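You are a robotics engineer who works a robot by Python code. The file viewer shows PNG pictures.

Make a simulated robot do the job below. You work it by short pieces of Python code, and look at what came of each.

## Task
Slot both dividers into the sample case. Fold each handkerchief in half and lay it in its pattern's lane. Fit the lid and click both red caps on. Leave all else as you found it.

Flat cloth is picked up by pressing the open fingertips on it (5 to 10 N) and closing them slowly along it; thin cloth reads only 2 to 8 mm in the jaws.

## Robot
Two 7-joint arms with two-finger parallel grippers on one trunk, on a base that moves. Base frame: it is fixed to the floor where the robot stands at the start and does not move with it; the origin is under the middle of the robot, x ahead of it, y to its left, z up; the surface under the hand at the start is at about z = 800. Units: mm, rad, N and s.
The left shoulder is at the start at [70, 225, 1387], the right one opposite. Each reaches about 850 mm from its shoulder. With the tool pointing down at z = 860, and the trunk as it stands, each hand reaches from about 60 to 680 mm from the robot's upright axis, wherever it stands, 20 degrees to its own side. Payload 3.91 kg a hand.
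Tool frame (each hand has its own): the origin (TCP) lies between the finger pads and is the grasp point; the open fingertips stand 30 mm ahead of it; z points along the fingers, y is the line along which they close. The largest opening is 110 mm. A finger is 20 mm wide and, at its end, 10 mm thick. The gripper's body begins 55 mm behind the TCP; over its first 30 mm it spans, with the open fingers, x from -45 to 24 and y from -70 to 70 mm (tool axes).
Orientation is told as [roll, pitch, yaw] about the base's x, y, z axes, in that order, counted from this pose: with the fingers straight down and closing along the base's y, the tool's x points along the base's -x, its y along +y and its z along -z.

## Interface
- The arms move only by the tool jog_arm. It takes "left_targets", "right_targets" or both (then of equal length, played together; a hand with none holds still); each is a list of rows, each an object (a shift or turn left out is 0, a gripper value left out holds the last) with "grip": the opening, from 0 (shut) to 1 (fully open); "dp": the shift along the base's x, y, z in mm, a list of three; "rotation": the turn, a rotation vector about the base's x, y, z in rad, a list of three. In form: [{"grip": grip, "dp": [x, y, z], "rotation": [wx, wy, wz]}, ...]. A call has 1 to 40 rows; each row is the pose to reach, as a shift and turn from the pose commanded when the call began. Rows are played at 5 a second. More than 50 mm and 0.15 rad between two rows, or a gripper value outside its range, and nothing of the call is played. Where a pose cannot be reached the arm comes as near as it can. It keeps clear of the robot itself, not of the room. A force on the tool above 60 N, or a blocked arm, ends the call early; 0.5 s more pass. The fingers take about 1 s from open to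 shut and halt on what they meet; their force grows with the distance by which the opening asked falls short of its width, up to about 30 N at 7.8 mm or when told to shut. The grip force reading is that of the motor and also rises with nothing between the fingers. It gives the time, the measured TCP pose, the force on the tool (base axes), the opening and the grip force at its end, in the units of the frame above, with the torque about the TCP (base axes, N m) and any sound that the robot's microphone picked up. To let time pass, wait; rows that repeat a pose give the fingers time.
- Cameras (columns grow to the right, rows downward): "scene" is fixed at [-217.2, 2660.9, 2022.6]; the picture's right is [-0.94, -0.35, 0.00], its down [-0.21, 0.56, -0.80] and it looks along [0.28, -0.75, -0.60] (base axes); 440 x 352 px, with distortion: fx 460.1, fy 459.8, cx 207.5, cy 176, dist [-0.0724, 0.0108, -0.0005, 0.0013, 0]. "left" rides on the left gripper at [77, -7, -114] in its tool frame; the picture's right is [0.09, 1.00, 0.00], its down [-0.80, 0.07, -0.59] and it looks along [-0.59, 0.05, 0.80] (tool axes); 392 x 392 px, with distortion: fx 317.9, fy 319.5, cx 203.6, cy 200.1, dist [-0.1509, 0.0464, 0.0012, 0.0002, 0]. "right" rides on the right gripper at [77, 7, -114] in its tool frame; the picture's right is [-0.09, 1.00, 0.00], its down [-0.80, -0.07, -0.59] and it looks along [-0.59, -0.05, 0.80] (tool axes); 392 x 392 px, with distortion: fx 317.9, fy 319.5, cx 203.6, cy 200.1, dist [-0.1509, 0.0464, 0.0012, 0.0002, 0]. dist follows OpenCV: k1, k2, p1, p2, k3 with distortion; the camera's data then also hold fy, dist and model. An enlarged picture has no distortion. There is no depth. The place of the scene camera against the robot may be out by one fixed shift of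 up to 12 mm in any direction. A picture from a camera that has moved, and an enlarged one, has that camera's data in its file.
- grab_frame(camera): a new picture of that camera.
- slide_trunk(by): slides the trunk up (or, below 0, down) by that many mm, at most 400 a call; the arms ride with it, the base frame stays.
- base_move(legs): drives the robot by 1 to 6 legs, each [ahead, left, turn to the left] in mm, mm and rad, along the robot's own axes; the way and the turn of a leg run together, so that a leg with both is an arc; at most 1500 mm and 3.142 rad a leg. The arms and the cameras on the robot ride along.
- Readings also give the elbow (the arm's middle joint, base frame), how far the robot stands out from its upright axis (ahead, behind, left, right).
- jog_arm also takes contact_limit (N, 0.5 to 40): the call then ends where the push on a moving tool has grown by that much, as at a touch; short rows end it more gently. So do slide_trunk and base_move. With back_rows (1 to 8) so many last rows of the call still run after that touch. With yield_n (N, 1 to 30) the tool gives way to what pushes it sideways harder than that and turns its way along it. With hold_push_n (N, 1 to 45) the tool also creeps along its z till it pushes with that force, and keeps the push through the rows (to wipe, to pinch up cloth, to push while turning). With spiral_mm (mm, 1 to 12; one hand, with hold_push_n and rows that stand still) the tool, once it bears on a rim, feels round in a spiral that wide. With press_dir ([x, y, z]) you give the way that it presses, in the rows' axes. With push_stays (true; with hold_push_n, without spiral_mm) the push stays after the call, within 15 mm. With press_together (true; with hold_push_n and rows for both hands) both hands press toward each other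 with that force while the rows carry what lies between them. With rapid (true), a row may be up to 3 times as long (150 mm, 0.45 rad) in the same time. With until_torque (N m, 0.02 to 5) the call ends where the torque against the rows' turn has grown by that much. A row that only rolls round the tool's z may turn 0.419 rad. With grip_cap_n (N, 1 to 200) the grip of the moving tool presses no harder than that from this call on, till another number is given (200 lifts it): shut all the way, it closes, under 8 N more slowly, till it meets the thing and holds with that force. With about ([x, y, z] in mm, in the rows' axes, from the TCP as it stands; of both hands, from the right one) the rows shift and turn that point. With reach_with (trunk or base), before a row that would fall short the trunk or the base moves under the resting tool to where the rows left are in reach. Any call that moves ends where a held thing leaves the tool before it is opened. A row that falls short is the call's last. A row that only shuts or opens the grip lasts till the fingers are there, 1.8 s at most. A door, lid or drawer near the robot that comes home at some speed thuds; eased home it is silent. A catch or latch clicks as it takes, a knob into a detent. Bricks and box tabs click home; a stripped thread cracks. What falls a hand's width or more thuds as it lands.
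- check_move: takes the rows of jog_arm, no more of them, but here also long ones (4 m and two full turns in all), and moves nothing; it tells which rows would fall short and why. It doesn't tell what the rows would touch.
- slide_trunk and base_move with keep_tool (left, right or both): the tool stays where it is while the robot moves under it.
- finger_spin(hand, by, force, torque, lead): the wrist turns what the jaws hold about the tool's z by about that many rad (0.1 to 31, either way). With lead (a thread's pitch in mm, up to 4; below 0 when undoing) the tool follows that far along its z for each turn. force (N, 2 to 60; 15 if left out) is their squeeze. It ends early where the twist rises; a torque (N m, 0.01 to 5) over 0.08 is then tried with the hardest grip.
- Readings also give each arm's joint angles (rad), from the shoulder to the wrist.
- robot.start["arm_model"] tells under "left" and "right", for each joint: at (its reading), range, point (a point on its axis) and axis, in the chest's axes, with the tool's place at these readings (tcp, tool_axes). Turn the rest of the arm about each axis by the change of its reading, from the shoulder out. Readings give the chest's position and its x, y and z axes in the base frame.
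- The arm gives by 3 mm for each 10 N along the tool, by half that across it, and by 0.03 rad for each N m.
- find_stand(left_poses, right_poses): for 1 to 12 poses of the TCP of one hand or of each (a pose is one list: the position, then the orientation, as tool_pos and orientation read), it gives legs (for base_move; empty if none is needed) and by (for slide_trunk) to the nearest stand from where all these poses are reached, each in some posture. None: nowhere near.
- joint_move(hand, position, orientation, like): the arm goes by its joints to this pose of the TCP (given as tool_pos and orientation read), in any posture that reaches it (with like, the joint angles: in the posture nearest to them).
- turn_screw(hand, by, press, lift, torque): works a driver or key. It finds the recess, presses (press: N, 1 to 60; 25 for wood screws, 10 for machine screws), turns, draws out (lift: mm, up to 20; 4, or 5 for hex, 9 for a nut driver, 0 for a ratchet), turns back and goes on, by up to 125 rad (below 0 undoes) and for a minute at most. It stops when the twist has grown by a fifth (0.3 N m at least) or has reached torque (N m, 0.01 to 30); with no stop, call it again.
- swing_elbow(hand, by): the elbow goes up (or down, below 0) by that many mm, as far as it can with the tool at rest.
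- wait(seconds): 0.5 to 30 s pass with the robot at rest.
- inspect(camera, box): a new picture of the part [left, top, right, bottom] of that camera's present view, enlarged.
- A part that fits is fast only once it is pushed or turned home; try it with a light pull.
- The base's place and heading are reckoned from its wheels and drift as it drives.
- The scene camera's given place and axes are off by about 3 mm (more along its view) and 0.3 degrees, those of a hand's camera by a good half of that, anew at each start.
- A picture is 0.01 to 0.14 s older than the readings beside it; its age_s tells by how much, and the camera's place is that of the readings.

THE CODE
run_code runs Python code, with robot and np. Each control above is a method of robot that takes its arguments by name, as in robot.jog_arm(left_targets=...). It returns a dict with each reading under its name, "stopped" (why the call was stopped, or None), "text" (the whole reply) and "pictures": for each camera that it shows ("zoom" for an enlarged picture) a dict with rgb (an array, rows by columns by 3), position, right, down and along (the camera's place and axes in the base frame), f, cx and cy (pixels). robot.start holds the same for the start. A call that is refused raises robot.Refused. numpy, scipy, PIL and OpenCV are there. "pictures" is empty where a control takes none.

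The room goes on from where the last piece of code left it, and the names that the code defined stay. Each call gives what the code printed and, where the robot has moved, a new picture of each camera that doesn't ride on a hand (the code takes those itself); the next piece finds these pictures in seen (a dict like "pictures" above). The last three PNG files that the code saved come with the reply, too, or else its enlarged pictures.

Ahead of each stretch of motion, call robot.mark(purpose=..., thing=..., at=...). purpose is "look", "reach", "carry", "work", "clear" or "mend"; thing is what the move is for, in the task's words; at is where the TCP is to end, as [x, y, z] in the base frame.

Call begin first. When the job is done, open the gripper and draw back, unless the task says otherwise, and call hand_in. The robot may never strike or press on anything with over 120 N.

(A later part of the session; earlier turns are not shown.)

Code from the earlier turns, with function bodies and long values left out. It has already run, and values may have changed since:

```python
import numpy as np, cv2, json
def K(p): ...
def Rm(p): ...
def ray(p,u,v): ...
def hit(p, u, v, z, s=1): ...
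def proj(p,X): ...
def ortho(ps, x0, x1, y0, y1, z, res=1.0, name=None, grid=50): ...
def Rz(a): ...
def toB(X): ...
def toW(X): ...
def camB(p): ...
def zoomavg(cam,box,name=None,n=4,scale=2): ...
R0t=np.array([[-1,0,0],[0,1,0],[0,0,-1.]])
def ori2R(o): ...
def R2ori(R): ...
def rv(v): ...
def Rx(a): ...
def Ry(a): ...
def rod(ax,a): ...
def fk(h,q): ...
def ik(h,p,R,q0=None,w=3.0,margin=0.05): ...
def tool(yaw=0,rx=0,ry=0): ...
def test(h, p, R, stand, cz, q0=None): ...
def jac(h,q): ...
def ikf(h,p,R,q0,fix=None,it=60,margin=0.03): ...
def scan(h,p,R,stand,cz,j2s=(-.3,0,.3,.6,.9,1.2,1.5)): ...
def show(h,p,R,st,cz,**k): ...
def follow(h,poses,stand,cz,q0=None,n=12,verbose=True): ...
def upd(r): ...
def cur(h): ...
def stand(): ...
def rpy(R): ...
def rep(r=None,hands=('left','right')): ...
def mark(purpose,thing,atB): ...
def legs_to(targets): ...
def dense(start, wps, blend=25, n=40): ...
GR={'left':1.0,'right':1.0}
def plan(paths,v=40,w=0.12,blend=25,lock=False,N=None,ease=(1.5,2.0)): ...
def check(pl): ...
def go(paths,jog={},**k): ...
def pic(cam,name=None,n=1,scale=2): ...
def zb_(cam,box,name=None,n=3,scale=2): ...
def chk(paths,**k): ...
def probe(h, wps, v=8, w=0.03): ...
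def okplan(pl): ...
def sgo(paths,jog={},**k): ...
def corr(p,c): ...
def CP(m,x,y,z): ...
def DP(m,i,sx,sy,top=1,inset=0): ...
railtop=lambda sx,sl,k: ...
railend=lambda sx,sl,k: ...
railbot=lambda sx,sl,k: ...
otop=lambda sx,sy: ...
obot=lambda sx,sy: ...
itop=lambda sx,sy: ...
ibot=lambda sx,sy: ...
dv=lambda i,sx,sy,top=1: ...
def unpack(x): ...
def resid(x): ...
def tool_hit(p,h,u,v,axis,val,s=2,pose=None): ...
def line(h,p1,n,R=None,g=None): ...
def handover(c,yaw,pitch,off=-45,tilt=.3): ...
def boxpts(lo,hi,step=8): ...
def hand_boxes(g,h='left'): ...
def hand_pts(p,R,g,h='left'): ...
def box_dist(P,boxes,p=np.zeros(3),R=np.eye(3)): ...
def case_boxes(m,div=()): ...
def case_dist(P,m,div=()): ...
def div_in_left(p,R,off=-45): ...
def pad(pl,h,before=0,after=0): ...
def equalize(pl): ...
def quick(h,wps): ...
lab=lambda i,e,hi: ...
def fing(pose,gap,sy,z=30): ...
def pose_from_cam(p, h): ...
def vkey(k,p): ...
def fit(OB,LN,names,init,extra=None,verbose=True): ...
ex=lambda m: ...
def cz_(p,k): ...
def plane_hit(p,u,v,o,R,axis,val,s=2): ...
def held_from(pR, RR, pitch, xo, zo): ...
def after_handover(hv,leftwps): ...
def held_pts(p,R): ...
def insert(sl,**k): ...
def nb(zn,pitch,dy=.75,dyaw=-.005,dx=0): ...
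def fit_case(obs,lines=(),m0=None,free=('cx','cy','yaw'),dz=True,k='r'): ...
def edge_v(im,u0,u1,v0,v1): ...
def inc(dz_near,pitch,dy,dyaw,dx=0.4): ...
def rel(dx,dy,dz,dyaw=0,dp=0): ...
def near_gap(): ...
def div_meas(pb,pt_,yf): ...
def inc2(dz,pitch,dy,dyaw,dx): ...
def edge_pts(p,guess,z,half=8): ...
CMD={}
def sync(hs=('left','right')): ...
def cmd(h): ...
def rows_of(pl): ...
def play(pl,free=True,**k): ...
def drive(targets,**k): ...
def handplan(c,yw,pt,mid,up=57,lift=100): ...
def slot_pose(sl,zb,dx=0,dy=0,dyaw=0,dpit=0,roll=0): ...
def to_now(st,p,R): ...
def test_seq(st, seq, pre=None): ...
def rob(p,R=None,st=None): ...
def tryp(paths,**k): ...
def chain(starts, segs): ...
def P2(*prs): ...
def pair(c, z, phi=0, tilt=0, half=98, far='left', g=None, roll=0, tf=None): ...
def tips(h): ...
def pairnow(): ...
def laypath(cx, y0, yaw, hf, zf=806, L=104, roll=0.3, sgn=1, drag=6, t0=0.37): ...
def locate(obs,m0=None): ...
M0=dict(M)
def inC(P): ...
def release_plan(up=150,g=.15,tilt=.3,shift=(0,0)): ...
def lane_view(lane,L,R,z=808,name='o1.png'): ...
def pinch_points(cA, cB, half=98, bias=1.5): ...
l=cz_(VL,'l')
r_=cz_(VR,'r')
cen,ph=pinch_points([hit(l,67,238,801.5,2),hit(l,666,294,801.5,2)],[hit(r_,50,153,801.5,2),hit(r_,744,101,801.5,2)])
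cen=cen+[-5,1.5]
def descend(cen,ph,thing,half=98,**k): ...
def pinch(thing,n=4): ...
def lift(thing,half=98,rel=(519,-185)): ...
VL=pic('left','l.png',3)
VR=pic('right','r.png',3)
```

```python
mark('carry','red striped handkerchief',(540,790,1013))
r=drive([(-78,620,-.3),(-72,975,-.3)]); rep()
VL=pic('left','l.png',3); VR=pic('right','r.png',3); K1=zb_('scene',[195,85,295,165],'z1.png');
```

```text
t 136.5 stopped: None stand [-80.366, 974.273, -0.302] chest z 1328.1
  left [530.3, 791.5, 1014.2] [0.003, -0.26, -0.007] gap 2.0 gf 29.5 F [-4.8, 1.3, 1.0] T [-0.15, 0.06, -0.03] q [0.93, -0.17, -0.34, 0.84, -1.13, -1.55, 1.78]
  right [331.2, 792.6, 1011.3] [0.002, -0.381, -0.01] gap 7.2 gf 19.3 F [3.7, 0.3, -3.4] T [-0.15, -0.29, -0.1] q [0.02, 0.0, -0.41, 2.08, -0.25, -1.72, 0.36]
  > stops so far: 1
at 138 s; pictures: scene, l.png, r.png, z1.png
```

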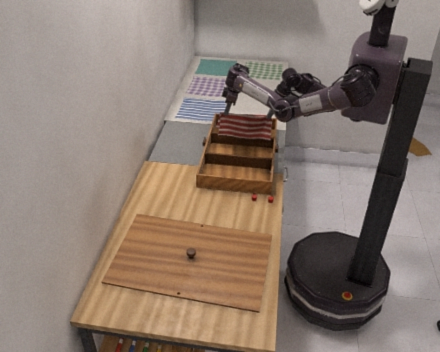

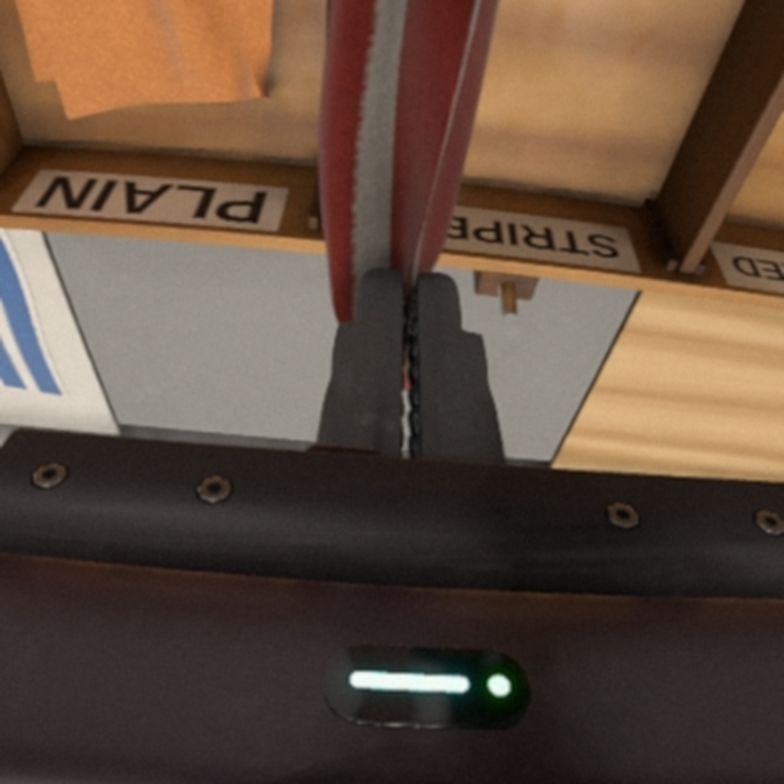

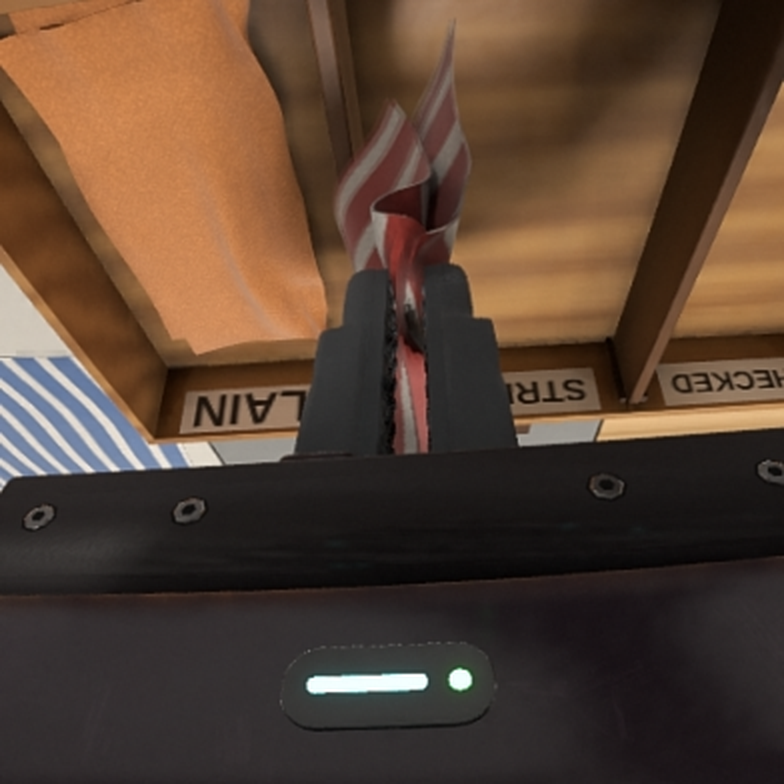

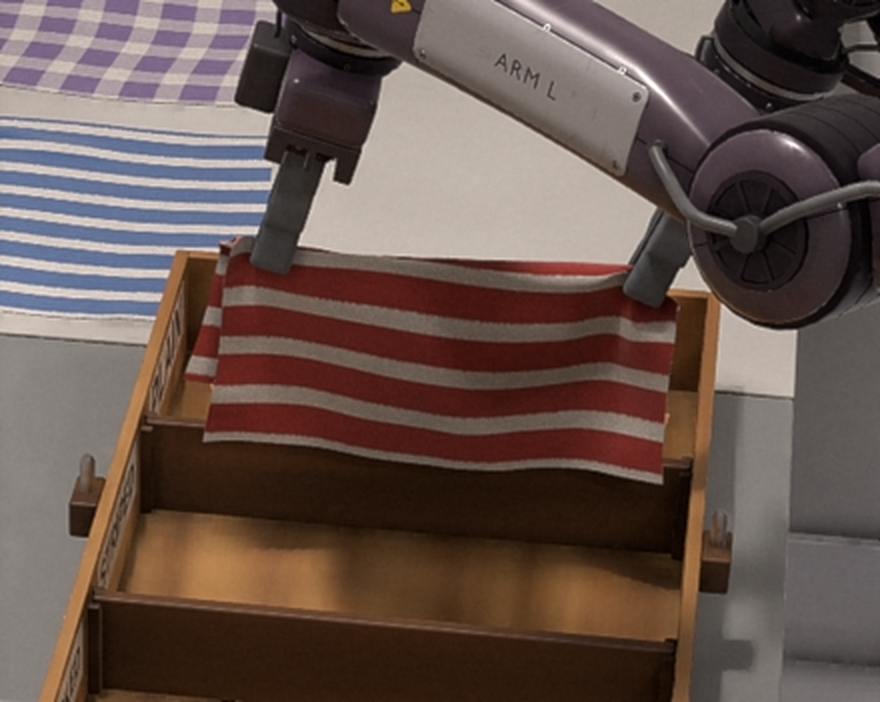

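```python
M=locate([('l',VL,38,170,lab(-1,-1,0)),('l',VL,11,210,lab(-1,-1,1)),('l',VL,289,187,lab(-1,1,0)),('l',VL,278,232,lab(-1,1,1)),('l',VL,627,228,lab(0,1,0)),('l',VL,640,272,lab(0,1,1)),('l',VL,712,242,lab(1,-1,0)),('l',VL,729,285,lab(1,-1,1)),('l',VL,24,146,ibot(1,-1)),
('r',VR,168,368,ibot(1,-1)),('r',VR,187,392,lab(-1,-1,0)),('r',VR,178,431,lab(-1,-1,1)),('r',VR,591,368,lab(0,1,0)),('r',VR,601,410,lab(0,1,1)),('r',VR,657,365,lab(1,-1,0)),('r',VR,671,406,lab(1,-1,1))])
print(inC(tips('left')),inC(tips('right')))
def lay_plan(lane,dx=-6,half=96.5,zf=806,y0=-63,L=104,entry=22,**k):
    o=CP(M,dx,lane*177.7+y0,0); e=CP(M,dx,lane*177.7+y0+entry,0)
    W=laypath(o[0],o[1],M['yaw'],half,zf=zf,L=L,**k)
    w=P2(pair(e,972,M['yaw'],.36,half,g=0.),pair(e,948,M['yaw'],.32,half,g=0.),*W)
    pl=plan(w,v=16,w=.06,lock=True,blend=14); print(okplan(pl),len(pl['left']))
    for h in pl: print(np.round([case_dist(hand_pts(*x,h),M,(-1,1)) for x in pl[h]]))
    print(np.array([inC(x[0]+30*x[1][:,2]) for x in pl['right']]).round().T)
    return pl
pl=lay_plan(0)
```

```text
case 458.5 854.1 -0.0328 res px [ 0  0 -3  1 -1  1 -2  0  1  1  3  1 -2 -1  2  0 -1 -2  1  0  1  0  3  2  3  0  2  0 -1  0 -3  0]
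[ 81.56 -59.89 185.21] [-114.02  -65.31  183.45]
NOT OK 18 right hand would fall short: row 17, 18 (row 17: the arm would meet the robot's body; short by 7.0 mm and 0.017 rad; no clear posture reaches the last pose from here; it does with the base 100.0 mm ahead and 0.0 to the left; it does with the tool turned by [0.262, 0.052, 0.0] rad about the base axes; with reach_with the robot looks for a place from which the rows are in reach) {'left': [550.0, 898.0, 844.0], 'right': [357.0, 904.0, 844.0]}
False 18
[116. 108.  96.  85.  73.  61.  48.  41.  38.  41.  49.  52.  43.  32.  22.  12.   5.   3.]
[99. 93. 84. 73. 69. 61. 47. 40. 38. 41. 39. 38. 37. 32. 22. 12.  5.  3.]
[[-112. -107. -103. -103. -102. -102. -102. -102. -102. -102. -102. -102. -102. -102. -102. -103. -102. -102.]
 [ -61.  -50.  -41.  -44.  -54.  -65.  -64.  -54.  -44.  -33.  -23.  -12.   -2.    9.   19.   30.   38.   41.]
 [ 181.  176.  164.  149.  138.  128.  114.  103.   92.   82.   72.   62.   52.   42.   32.   23.   15.   13.]]
at 138 s; pictures: scene
```

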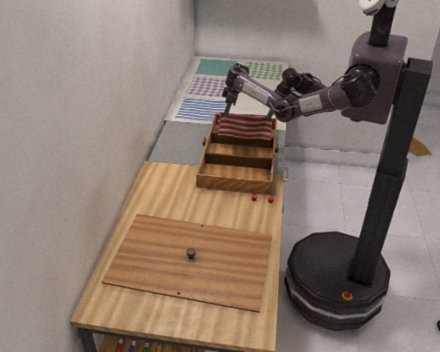

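```python
def laypath(cx,y0,yaw,hf,zf=806,L=104,roll=.3,sgn=1,drag=6,t0=.37,tend=0):
    A=Rz(yaw); o=np.array([cx,y0,0]); W=[]
    for s,z,tl,ro in ((-drag-3,L+14,.72,0),(8,L-6,.62,.1),(38,L-36,.45,.4),(72,L-68,.25,.75),(L-6,12,.08,1),(L,7,0,1)):
        c=o+A@[0,sgn*s,0]; W.append(pair(c,zf+z+10*tend,yaw,tend+(t0-tend)*tl,hf,roll=-sgn*roll*ro,g=0.,tf=t0*tl*.7))
    return W
import io,contextlib
for k in (dict(roll=.2),dict(tend=.1),dict(tend=.15),dict(dx=-12),dict(dx=-10,tend=.1),dict(roll=.36),dict(y0=-68)):
    b=io.StringIO()
    with contextlib.redirect_stdout(b): pl=lay_plan(0,**k)
    print(k,b.getvalue()[:150].split('\n')[0])
```

```text
{'roll': 0.2} NOT OK 18 right hand would fall short: row 17, 18 (row 17: the arm would meet the robot's body; short by 6.0 mm and 0.017 rad; another posture of the 
{'tend': 0.1} True 18
{'tend': 0.15} True 18
{'dx': -12} NOT OK 18 right hand would fall short: row 17, 18 (row 17: the arm would meet the robot's body; short by 4.0 mm and 0.017 rad; the last pose is in rea
{'dx': -10, 'tend': 0.1} True 18
{'roll': 0.36} NOT OK 18 right hand would fall short: row 17, 18 (row 17: the arm would meet the robot's body; short by 8.0 mm and 0.017 rad; no clear posture reache
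{'y0': -68} NOT OK 18 right hand would fall short: row 17, 18 (row 17: the arm would meet the robot's body; short by 4.0 mm and 0.017 rad; the last pose is in rea
at 138 s; pictures: scene
```

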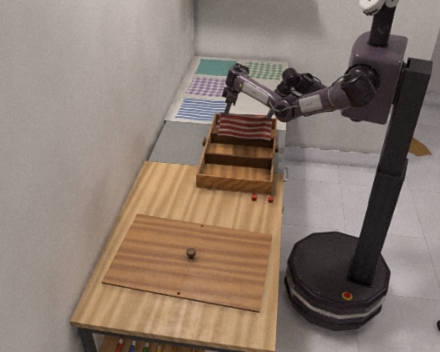

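```python
pl=lay_plan(0,dx=-7,tend=.1); assert okplan(pl)
mark('carry','red striped handkerchief',pl['left'][-1][0]); play(pl); rep()
VL=pic('left','l.png',3); VR=pic('right','r.png',3); K1=zb_('scene',[195,85,295,165],'z1.png');
```

```text
True 18
[116. 109.  96.  86.  73.  62.  49.  41.  39.  42.  49.  53.  43.  33.  23.  13.   6.   4.]
[99. 93. 83. 73. 69. 61. 48. 40. 38. 40. 38. 36. 34. 32. 22. 12.  5.  3.]
[[-112. -107. -104. -104. -103. -103. -103. -103. -103. -103. -103. -103. -103. -103. -103. -104. -103. -104.]
 [ -61.  -49.  -41.  -44.  -54.  -66.  -63.  -53.  -43.  -33.  -23.  -12.   -2.    9.   19.   30.   38.   41.]
 [ 181.  176.  164.  149.  138.  128.  115.  104.   93.   83.   73.   63.   53.   43.   33.   24.   16.   14.]]
   track left [-0.6  1.3  1.4] [-4. -2.  5.]
   track right [-0.9  1.4  0.9] [-1. -2.  0.]
t 143.3 stopped: None stand [-80.501, 974.607, -0.301] chest z 1328.1
  left [548.9, 902.4, 844.1] [-0.304, -0.002, -0.028] gap 1.9 gf 30.2 F [0.1, 2.2, 1.6] T [-0.32, 0.05, -0.12] q [0.83, 0.08, -0.28, 0.52, -1.0, -0.92, 1.35]
  right [352.7, 908.7, 843.4] [-0.302, -0.098, -0.003] gap 7.2 gf 19.7 F [-0.2, 2.6, -2.3] T [-0.33, -0.2, -0.02] q [0.4, -0.08, -1.0, 1.25, -0.08, -1.65, 0.76]
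  > left joints allow a turn about the tool's z of: [5.934, -2.443]
  > right joints allow a turn about the tool's z of: [1.396, -1.92]
  > stops so far: 1
at 143 s; pictures: scene, l.png, r.png, z1.png
```

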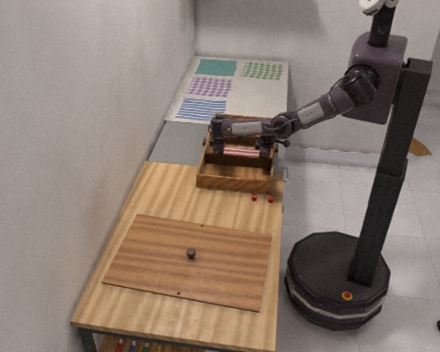

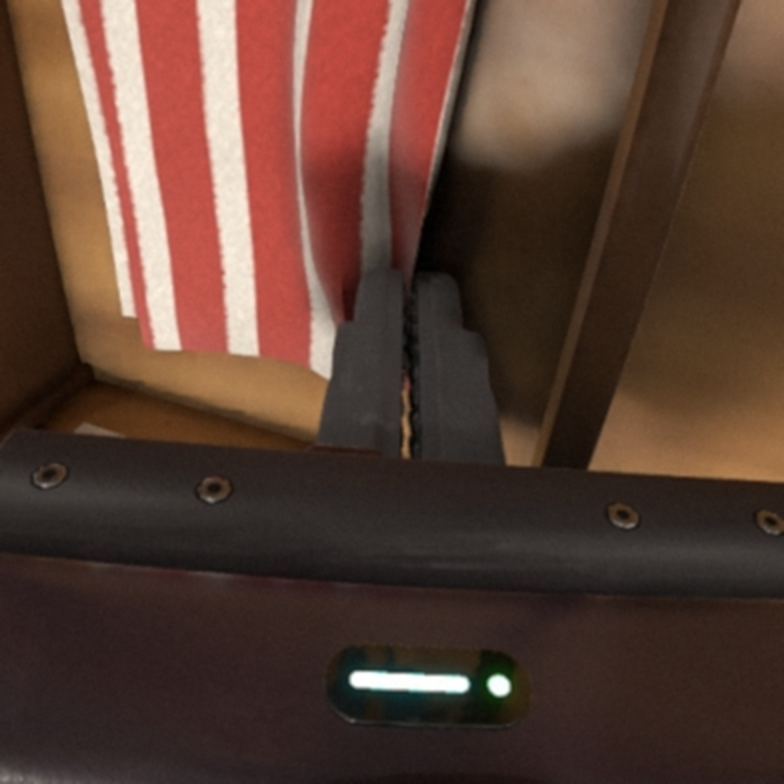

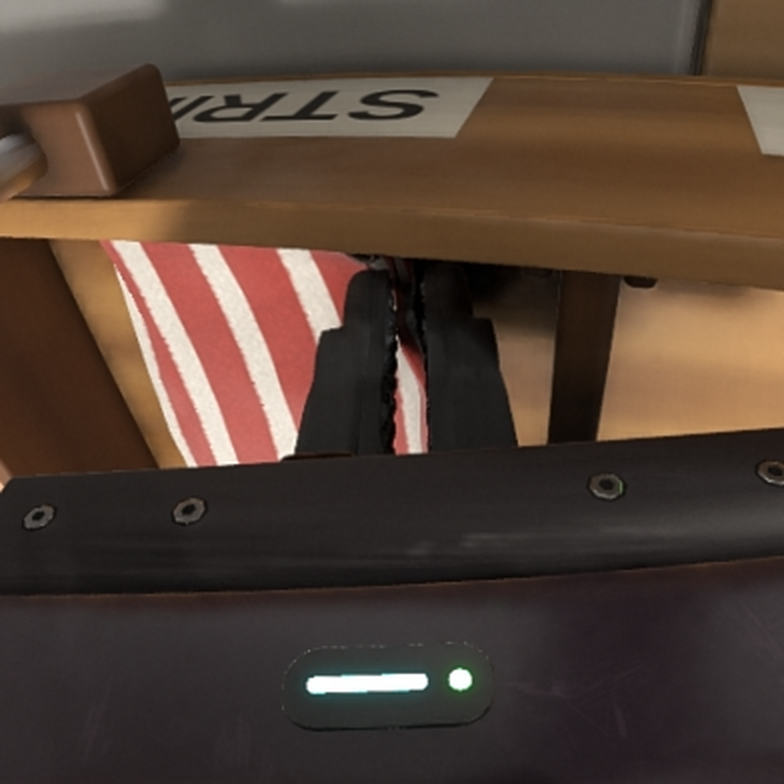

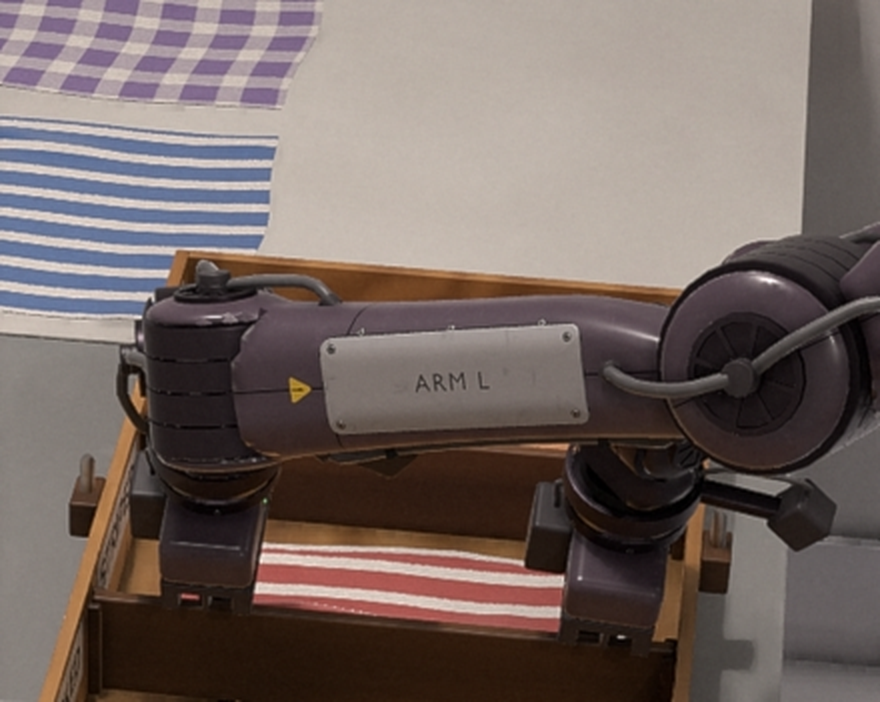

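```python
def release_plan(end,g=.15):
    w={}
    for h in ('left','right'):
        p,R=CMD[h]; z=R[:,2]; t=p+30*z; yaw=M['yaw']; tl=.3*(.7 if h=='left' else 1); sg=np.sign(rpy(R)[0]); t0=max(0,-rpy(R)[1])
        R1=Rz(yaw)@Rx(sg*.28)@Ry(-max(t0,tl*.3))@R0t; R2=Rz(yaw)@Rx(sg*.2)@Ry(-max(t0,tl*.65))@R0t; R3=Rz(yaw)@Rx(sg*.1)@Ry(-tl)@R0t
        w[h]=[(t-30*z-30*R1[:,2],R1,g),(t-62*z+[0,sg*3,0]-30*R2[:,2],R2,g),(np.array([t[0],t[1]+sg*15,918])-30*R3[:,2],R3,.3),end[h]]
    G0=dict(GR); GR.update(left=g,right=g); pl=plan(w,v=28,w=.09,lock=True,blend=20); GR.update(G0)
    for h in pl: pl[h]=[CMD[h]+(g,)]+pl[h]
    print(okplan(pl),len(pl['left']))
    for h in pl: print(np.round([case_dist(hand_pts(*x,h),M,(-1,1)) for x in pl[h]]))
    return pl
s=stand()
pl=release_plan(pair((s[0]+412,s[1]-198),918,-.05,.3,g=.4,tf=.15))
```

```text
True 13
[ 2.  5.  6.  8. 26. 49. 66. 69. 58. 53. 52. 52. 53.]
[ 1.  4.  6.  8. 25. 47. 37. 22. 20. 23. 34. 49. 54.]
at 143 s; pictures: scene
```

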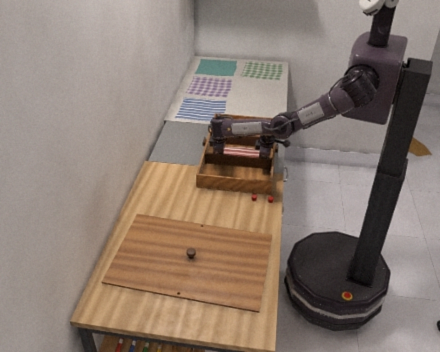

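```python
END=pair((s[0]+412,s[1]-198),918,-.05,.3,g=.4,tf=.15)
mark('clear','red striped handkerchief',END['left'][0])
play({h:pl[h][:7] for h in pl}); rep()
VL=pic('left','l.png',3); VR=pic('right','r.png',3); lane_view(0,VL,VR)
```

```text
track left [-0.3  0.3  0.1] [-5.  1.  1.]
   track right [ 0.2 -0.1  0.3] [-3.  0.  2.]
t 150.3 stopped: None stand [-80.501, 974.607, -0.301] chest z 1328.7
  left [524.2, 864.2, 947.4] [-0.091, -0.199, -0.016] gap 34.9 gf 0.0 F [0.9, -0.3, 0.8] T [-0.05, 0.01, -0.04] q [0.76, 0.02, -0.35, 1.0, -1.28, -1.34, 1.84]
  right [328.2, 870.7, 946.8] [-0.091, -0.299, -0.007] gap 35.1 gf 0.0 F [-0.2, 1.1, -2.4] T [-0.28, -0.17, -0.07] q [0.18, 0.12, -0.8, 1.86, -0.12, -1.68, 0.65]
  > left joints allow a turn about the tool's z of: [6.109, -2.967]
  > right joints allow a turn about the tool's z of: [3.316, -0.349]
  > stops so far: 1
at 150 s; pictures: scene, l.png, r.png, o1.png
```

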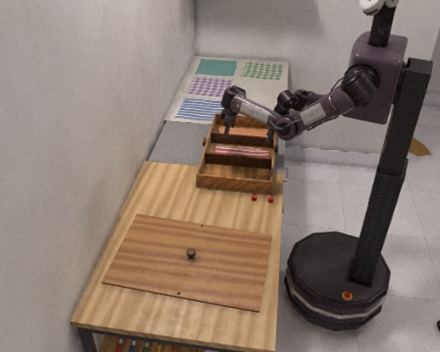

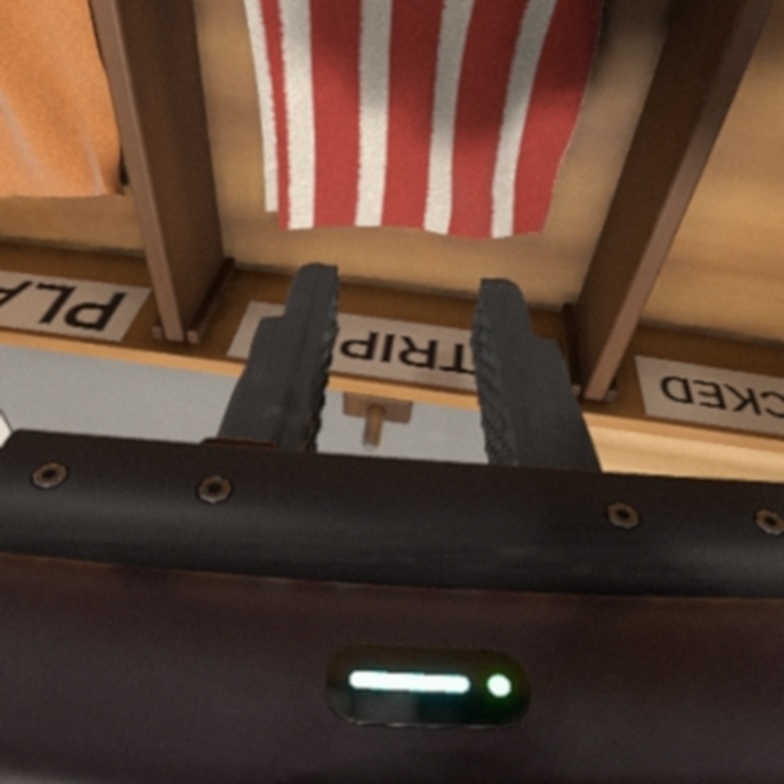

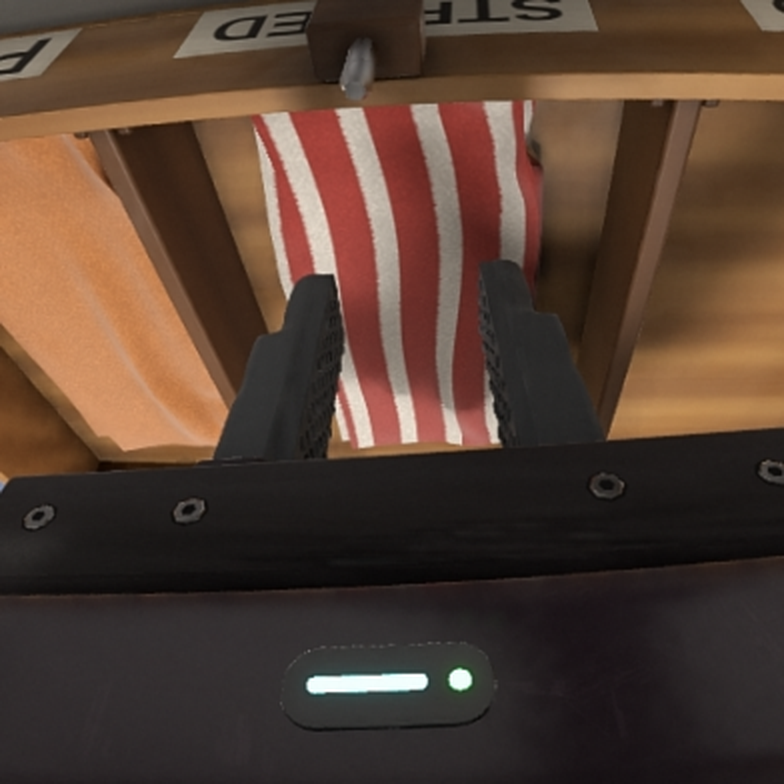

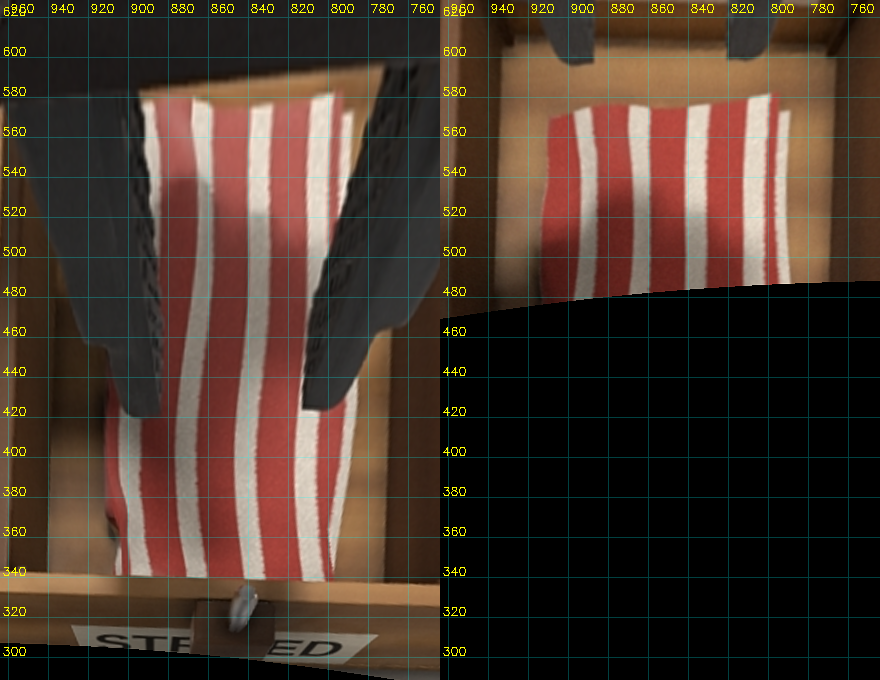

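```python
def W2O(x,y,a=None,m=None):
    m=m or M; d=m['yaw']-M0['yaw']; q=Rz(d)@[x-M0['cx'],y-M0['cy'],0]+[m['cx'],m['cy'],0]
    return q[:2] if a is None else (q[0],q[1],a+d)
def stepgrip(pl,g):
    for h in pl: pl[h]=[(x[0],x[1],g) for x in pl[h]]
    return pl
pl2=stepgrip(plan({h:[END[h]] for h in END},v=32,lock=True),.4); assert okplan(pl2)
print(min(case_dist(hand_pts(*x,h),M,(-1,1)) for h in pl2 for x in pl2[h]))
play(pl2)
tg=[W2O(-80,620,-.28),W2O(-22,62,-.28)]; print(np.round(tg,2))
mark('reach','green checked handkerchief',(*W2O(505,-140),831))
r=drive(tg); rep()
VL=pic('left','l.png',3); VR=pic('right','r.png',3)
```

```text
19.850967579316162
   track left [-0.2  0.8 -0.2] [ 3. -2. -1.]
   track right [-0.3  0.5  0.4] [-3.  5.  3.]
[[-83.13 619.59  -0.3 ]
 [-36.73  60.51  -0.3 ]]
t 159.0 stopped: None stand [-52.677, 38.139, -0.316] chest z 1328.2
  left [455.2, -177.7, 947.3] [0.003, -0.152, -0.071] gap 43.9 gf 0.0 F [-0.2, 0.6, 2.0] T [-0.3, 0.06, -0.13] q [0.74, -0.25, -0.38, 0.92, -1.39, -1.59, 2.09]
  right [255.1, -164.2, 946.4] [-0.002, -0.295, -0.064] gap 44.1 gf 0.0 F [-2.2, 0.3, -2.4] T [-0.14, -0.3, -0.01] q [-0.31, 0.25, -0.45, 2.26, -0.12, -1.58, 0.39]
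  > stops so far: 1
at 159 s; pictures: scene, l.png, r.png
```

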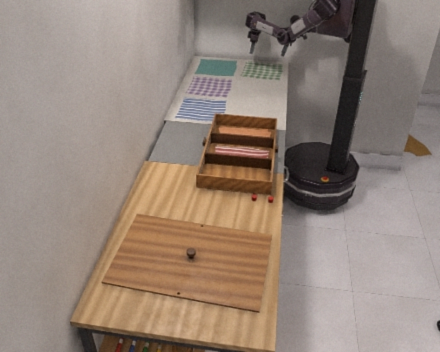

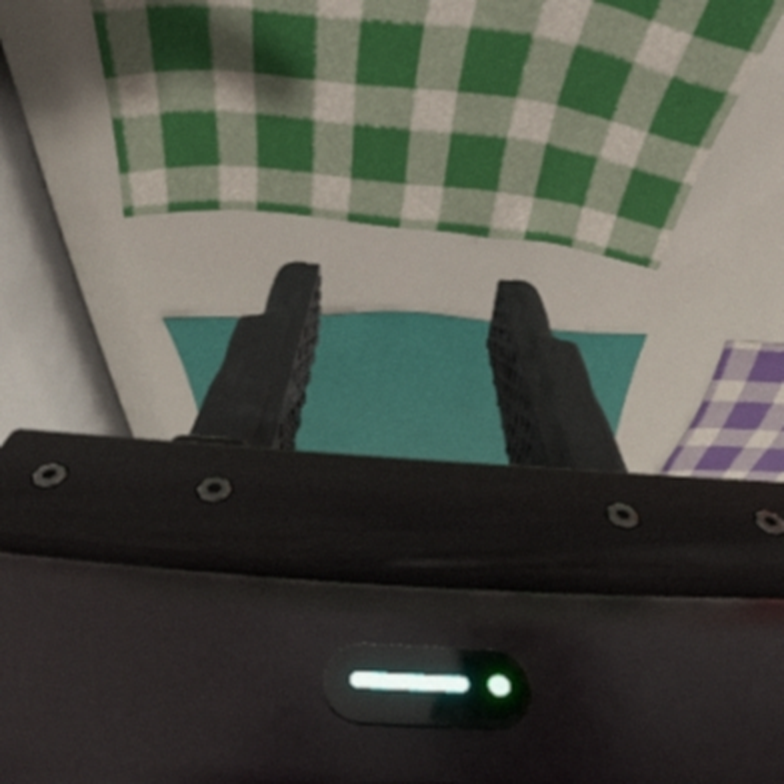

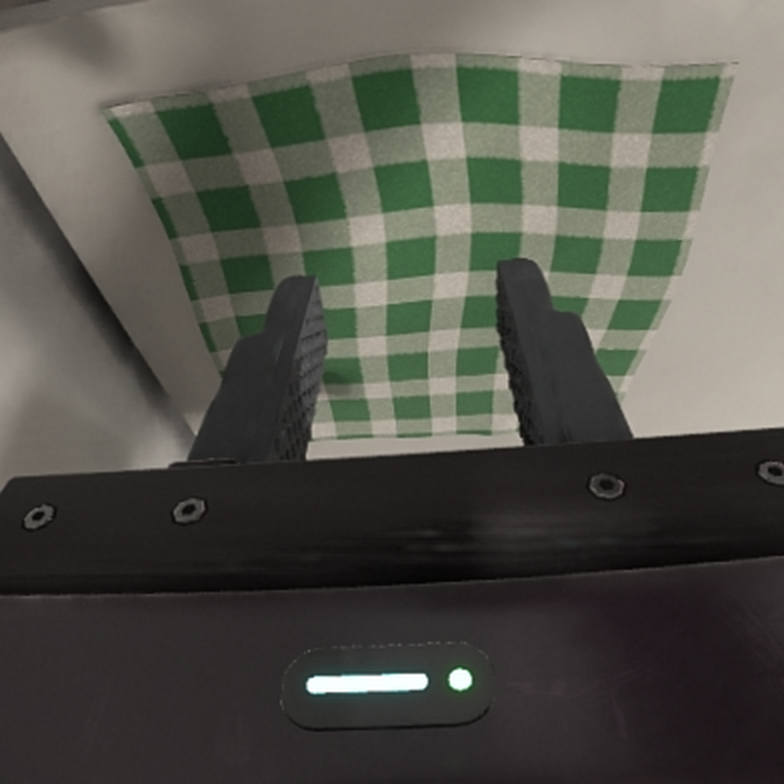

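```python
l=cz_(VL,'l'); r_=cz_(VR,'r')
cg=[hit(l,125,217,801.5,2),hit(l,659,267,801.5,2)],[hit(r_,102,106,801.5,2),hit(r_,738,63,801.5,2)]
cen,ph=pinch_points(*cg); cen=cen+[-5,1.5]; print(cen,ph,cen-stand()[:2])
print('teal near corners',hit(l,164,318,801.5,2),hit(l,646,335,801.5,2),'table right edge',hit(l,130,435,800,2),hit(r_,0,130,800,2))
def descend(cen,ph,thing,half=98,**k):
    w=P2(pair(cen,845,ph,.09,half,g=.4,tf=.03),pair(cen,818,ph,.02,half,g=.4),pair(cen,800.0,ph,0,half,g=.4))
    pl=plan(w,v=18,lock=True,blend=12,ease=(1.5,3.5)); assert okplan(pl)
    mark('reach',thing,pl['left'][-1][0]); play(pl,free=False); rep()
descend(cen,ph,'green checked handkerchief')
pinch('green checked handkerchief')
VL=pic('left','l.png',3); VR=pic('right','r.png',3); zb_('scene',[230,52,300,97],'z1.png');
```

```text
corners [[497.0, -304.0], [517.0, -60.0], [247.0, -282.0], [268.0, -36.0]] len 251 widths 246 247 angles -0.092 -0.086
[ 377.14 -168.91] -0.08958342453510809 [ 429.82 -207.04]
teal near corners [ 553.72 -299.63  801.5 ] [558.14 -54.6  801.5 ] table right edge [ 645.17 -345.22  800.  ] [ 246.98 -330.66  800.  ]
   track left [ 0.2 -0.   1.4] [ 3. -2.  1.]
   track right [0.2 1.  1.4] [-2. -2.  3.]
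t 161.5 stopped: None stand [-52.599, 38.021, -0.316] chest z 1328.9
  left [475.0, -177.7, 831.4] [0.003, -0.002, -0.089] gap 43.9 gf 0.0 F [-0.0, 2.4, 4.1] T [-0.3, -0.14, 0.09] q [0.89, -0.26, -0.6, 0.36, -0.78, -1.12, 1.53]
  right [279.7, -159.1, 831.4] [-0.002, -0.002, -0.087] gap 44.1 gf 0.0 F [-1.1, -1.6, 2.5] T [0.1, -0.14, 0.04] q [-0.15, 0.06, -0.41, 1.77, -0.12, -1.6, 0.3]
  > left joints allow a turn about the tool's z of: [1.396, -0.873]
  > right joints allow a turn about the tool's z of: [3.84, -4.363]
  > stops so far: 1
t 167.5 stopped: None stand [-52.599, 38.021, -0.316] chest z 1328.9
  left [475.1, -178.2, 831.3] [-0.003, -0.004, -0.089] gap 2.4 gf 4.5 F [-1.8, 2.6, 9.1] T [-0.29, -0.08, 0.12] q [0.89, -0.26, -0.6, 0.36, -0.77, -1.12, 1.52]
  right [280.2, -159.0, 831.4] [0.002, -0.005, -0.089] gap 2.0 gf 28.1 F [-0.6, 0.4, 6.2] T [-0.39, -0.26, 0.0] q [-0.14, 0.06, -0.4, 1.76, -0.12, -1.6, 0.3]
  > left joints allow a turn about the tool's z of: [1.222, -0.873]
  > right joints allow a turn about the tool's z of: [3.84, -4.363]
  > stops so far: 1
at 168 s; pictures: scene, l.png, r.png, z1.png
```

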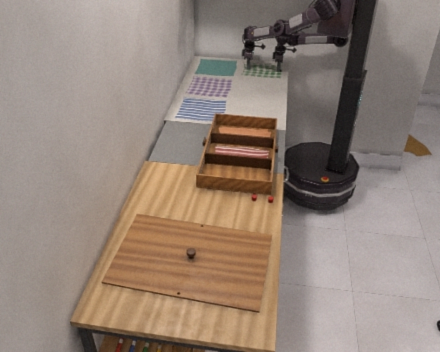

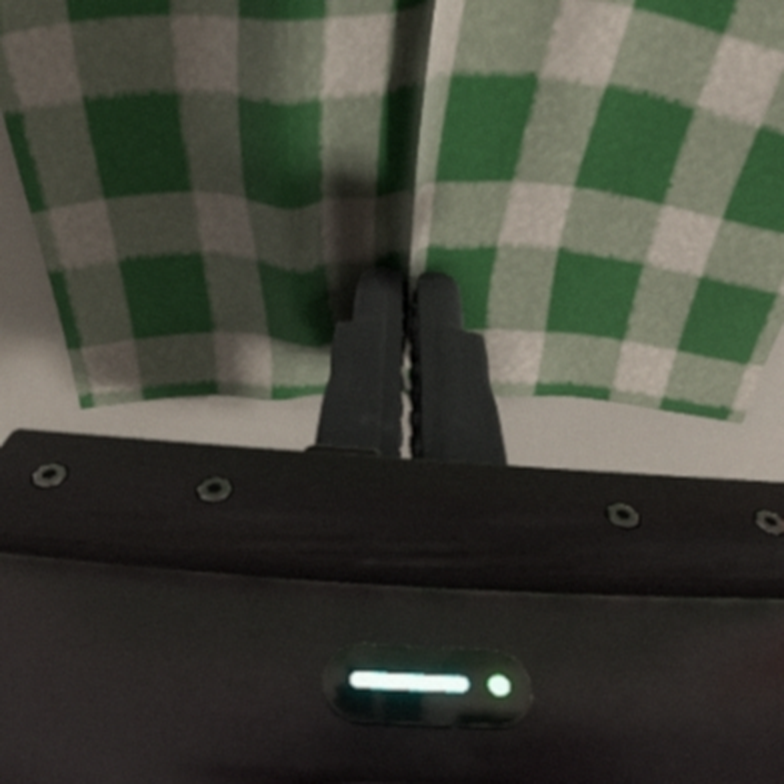

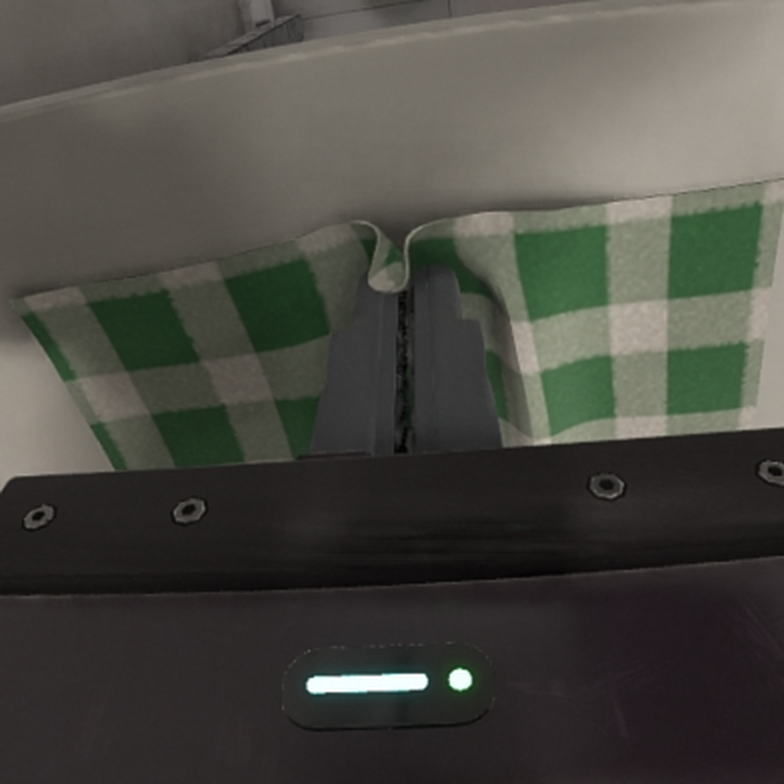

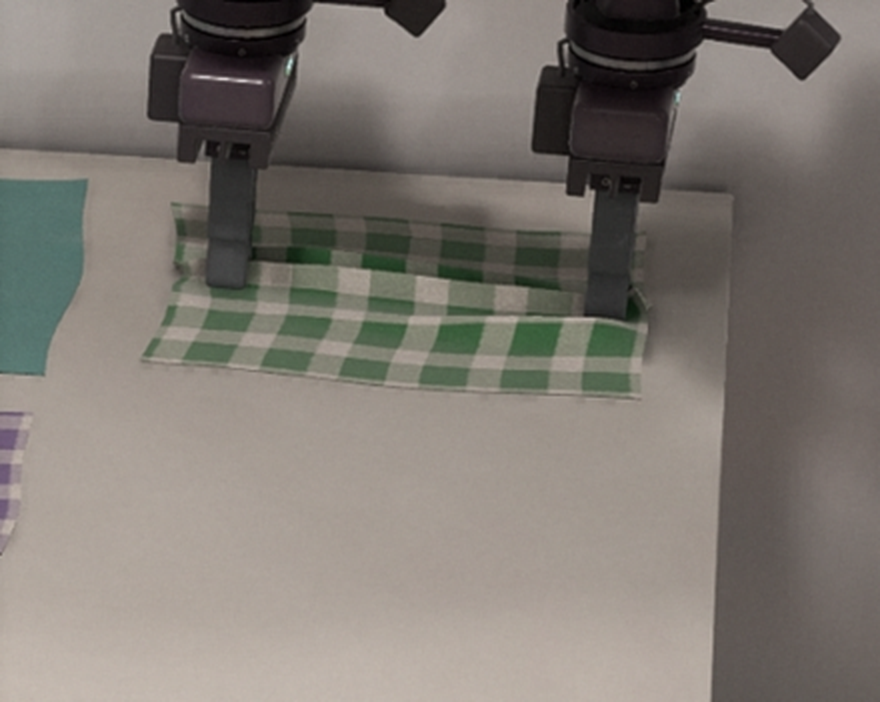

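```python
def lift(thing,half=96,rel=(519,-185),hd=-.3):
    c0,ph0,_=pairnow(); s=stand()
    for h in CMD: CMD[h]=(cur(h)[0]-[0,0,2.0],cur(h)[1])
    e=np.array([s[0],s[1],0])+Rz(s[2]-hd)@[rel[0],rel[1],0]; phE=s[2]-hd-.03
    w=P2(pair(c0[:2]+[3,0],862,ph0,.15,half+.5,g=0.),pair(c0[:2]*.75+e[:2]*.25,925,(ph0+phE)/2,.3,half,g=0.),pair(e,986,phE,.38,half,g=0.))
    pl=plan(w,v=22,lock=True,ease=(2.5,2.5)); assert okplan(pl)
    mark('work',thing,w['left'][-1][0]); play(pl); rep()
lift('green checked handkerchief')
VL=pic('left','l.png',3); VR=pic('right','r.png',3); zb_('scene',[210,25,300,95],'z1.png');
```

```text
track left [-0.1  1.9 -2.1] [ 2.  8. -2.]
   track right [-0.8 -0.2 -1.5] [ 2.  8. -0.]
t 170.4 stopped: None stand [-52.599, 38.021, -0.316] chest z 1327.5
  left [551.4, -157.1, 1012.8] [0.002, -0.258, -0.049] gap 2.2 gf 3.8 F [-3.0, 1.9, 0.8] T [-0.39, -0.39, -0.01] q [0.92, -0.18, -0.34, 0.86, -1.23, -1.56, 1.86]
  right [355.6, -150.4, 1012.4] [0.002, -0.372, -0.047] gap 2.0 gf 28.3 F [0.3, 1.0, -2.9] T [-0.21, -0.36, -0.15] q [0.02, 0.06, -0.47, 2.1, -0.11, -1.73, 0.32]
  > left joints allow a turn about the tool's z of: [6.283, -2.967]
  > right joints allow a turn about the tool's z of: [3.491, 0.0]
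  > stops so far: 1
at 171 s; pictures: scene, l.png, r.png, z1.png
```

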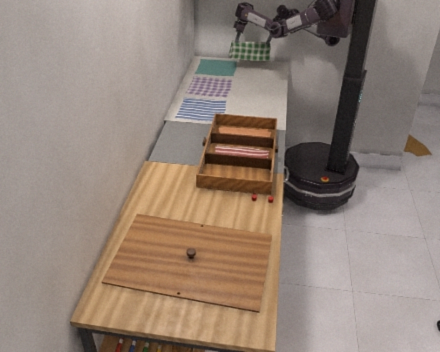

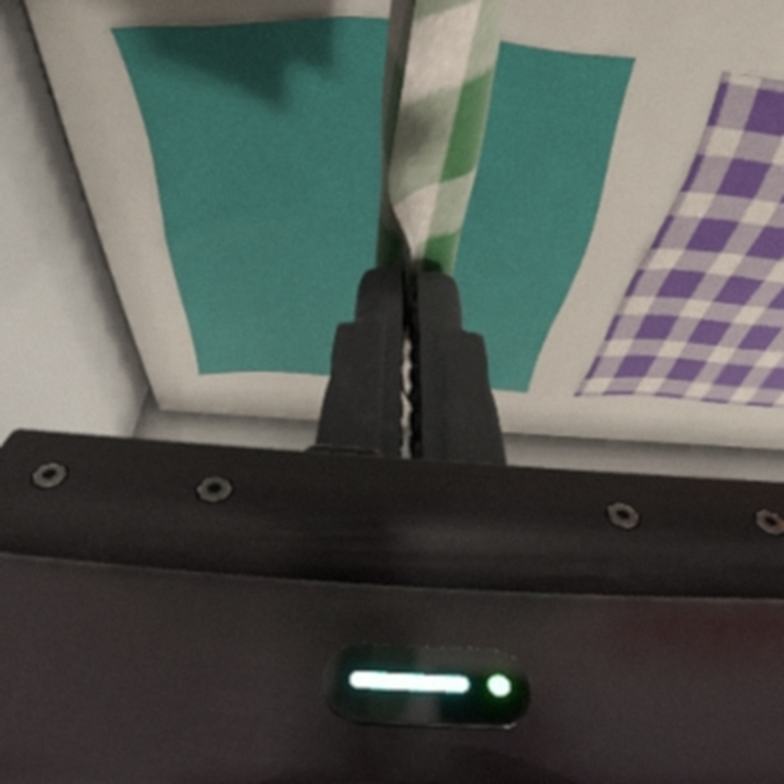

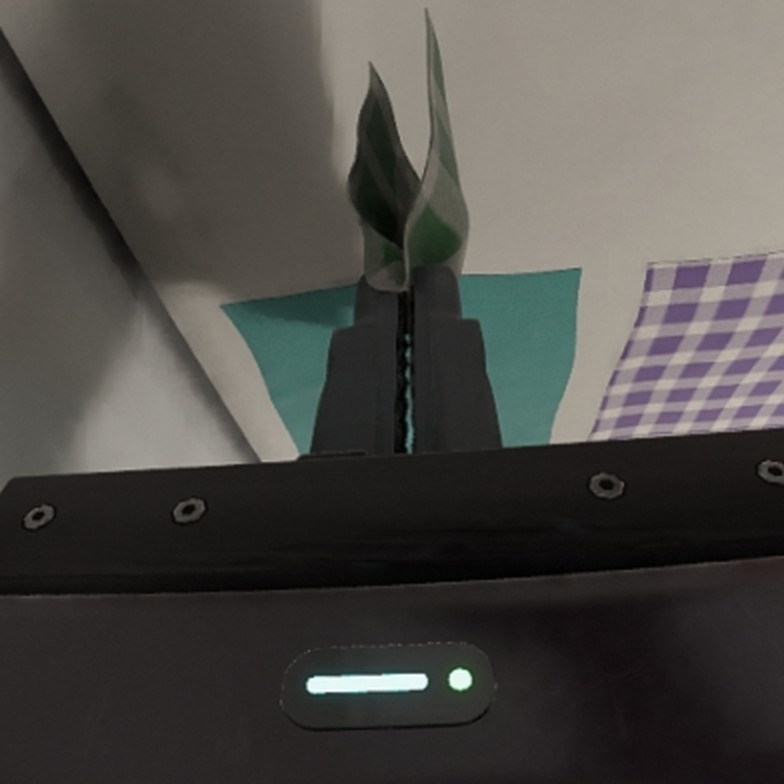

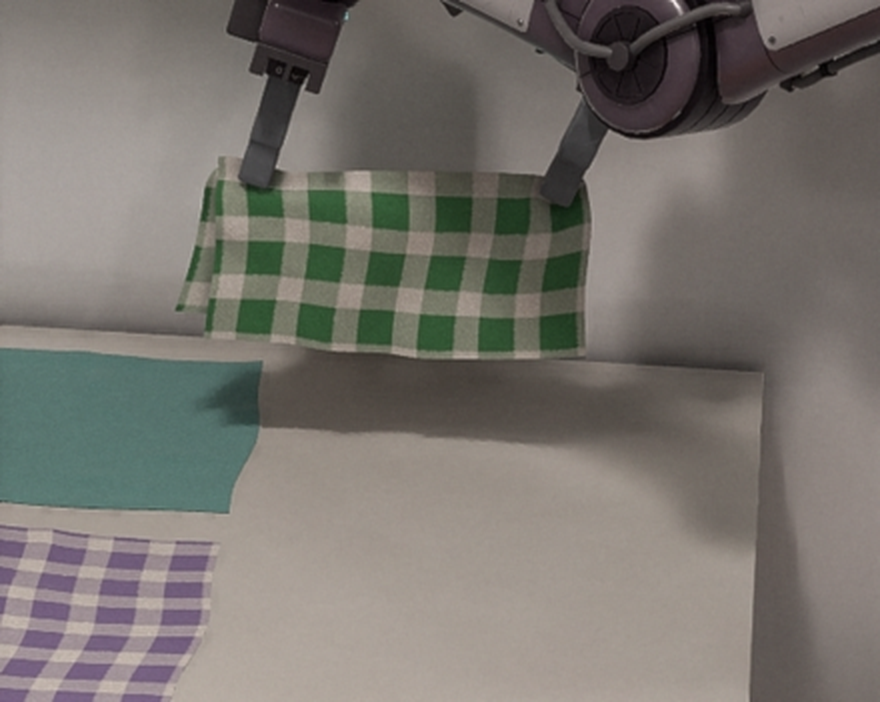

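```python
Mg=dict(M); Mg.update(cx=466,cy=856,yaw=-.045)
tg=[W2O(-84,620,-.283,Mg),W2O(-68,1160,-.283,Mg)]; print(np.round(tg,2))
mark('carry','green checked handkerchief',(*W2O(550,975,None,Mg),1013))
r=drive(tg); rep()
VL=pic('left','l.png',3); VR=pic('right','r.png',3); K1=zb_('scene',[190,100,290,180],'z1.png');
```

```text
[[ -82.41  628.27   -0.32]
 [ -48.6  1167.45   -0.32]]
t 177.6 stopped: None stand [-41.549, 1167.72, -0.338] chest z 1327.5
  left [557.1, 964.3, 1013.0] [0.002, -0.26, -0.068] gap 2.2 gf 3.6 F [-1.8, 0.2, 2.3] T [-0.02, -0.05, 0.07] q [0.92, -0.18, -0.34, 0.85, -1.23, -1.56, 1.86]
  right [361.3, 975.2, 1012.1] [-0.0, -0.374, -0.066] gap 2.0 gf 27.9 F [-0.2, 0.5, -3.3] T [-0.09, -0.52, -0.03] q [0.02, 0.06, -0.47, 2.1, -0.11, -1.73, 0.32]
  > stops so far: 1
at 178 s; pictures: scene, l.png, r.png, z1.png
```

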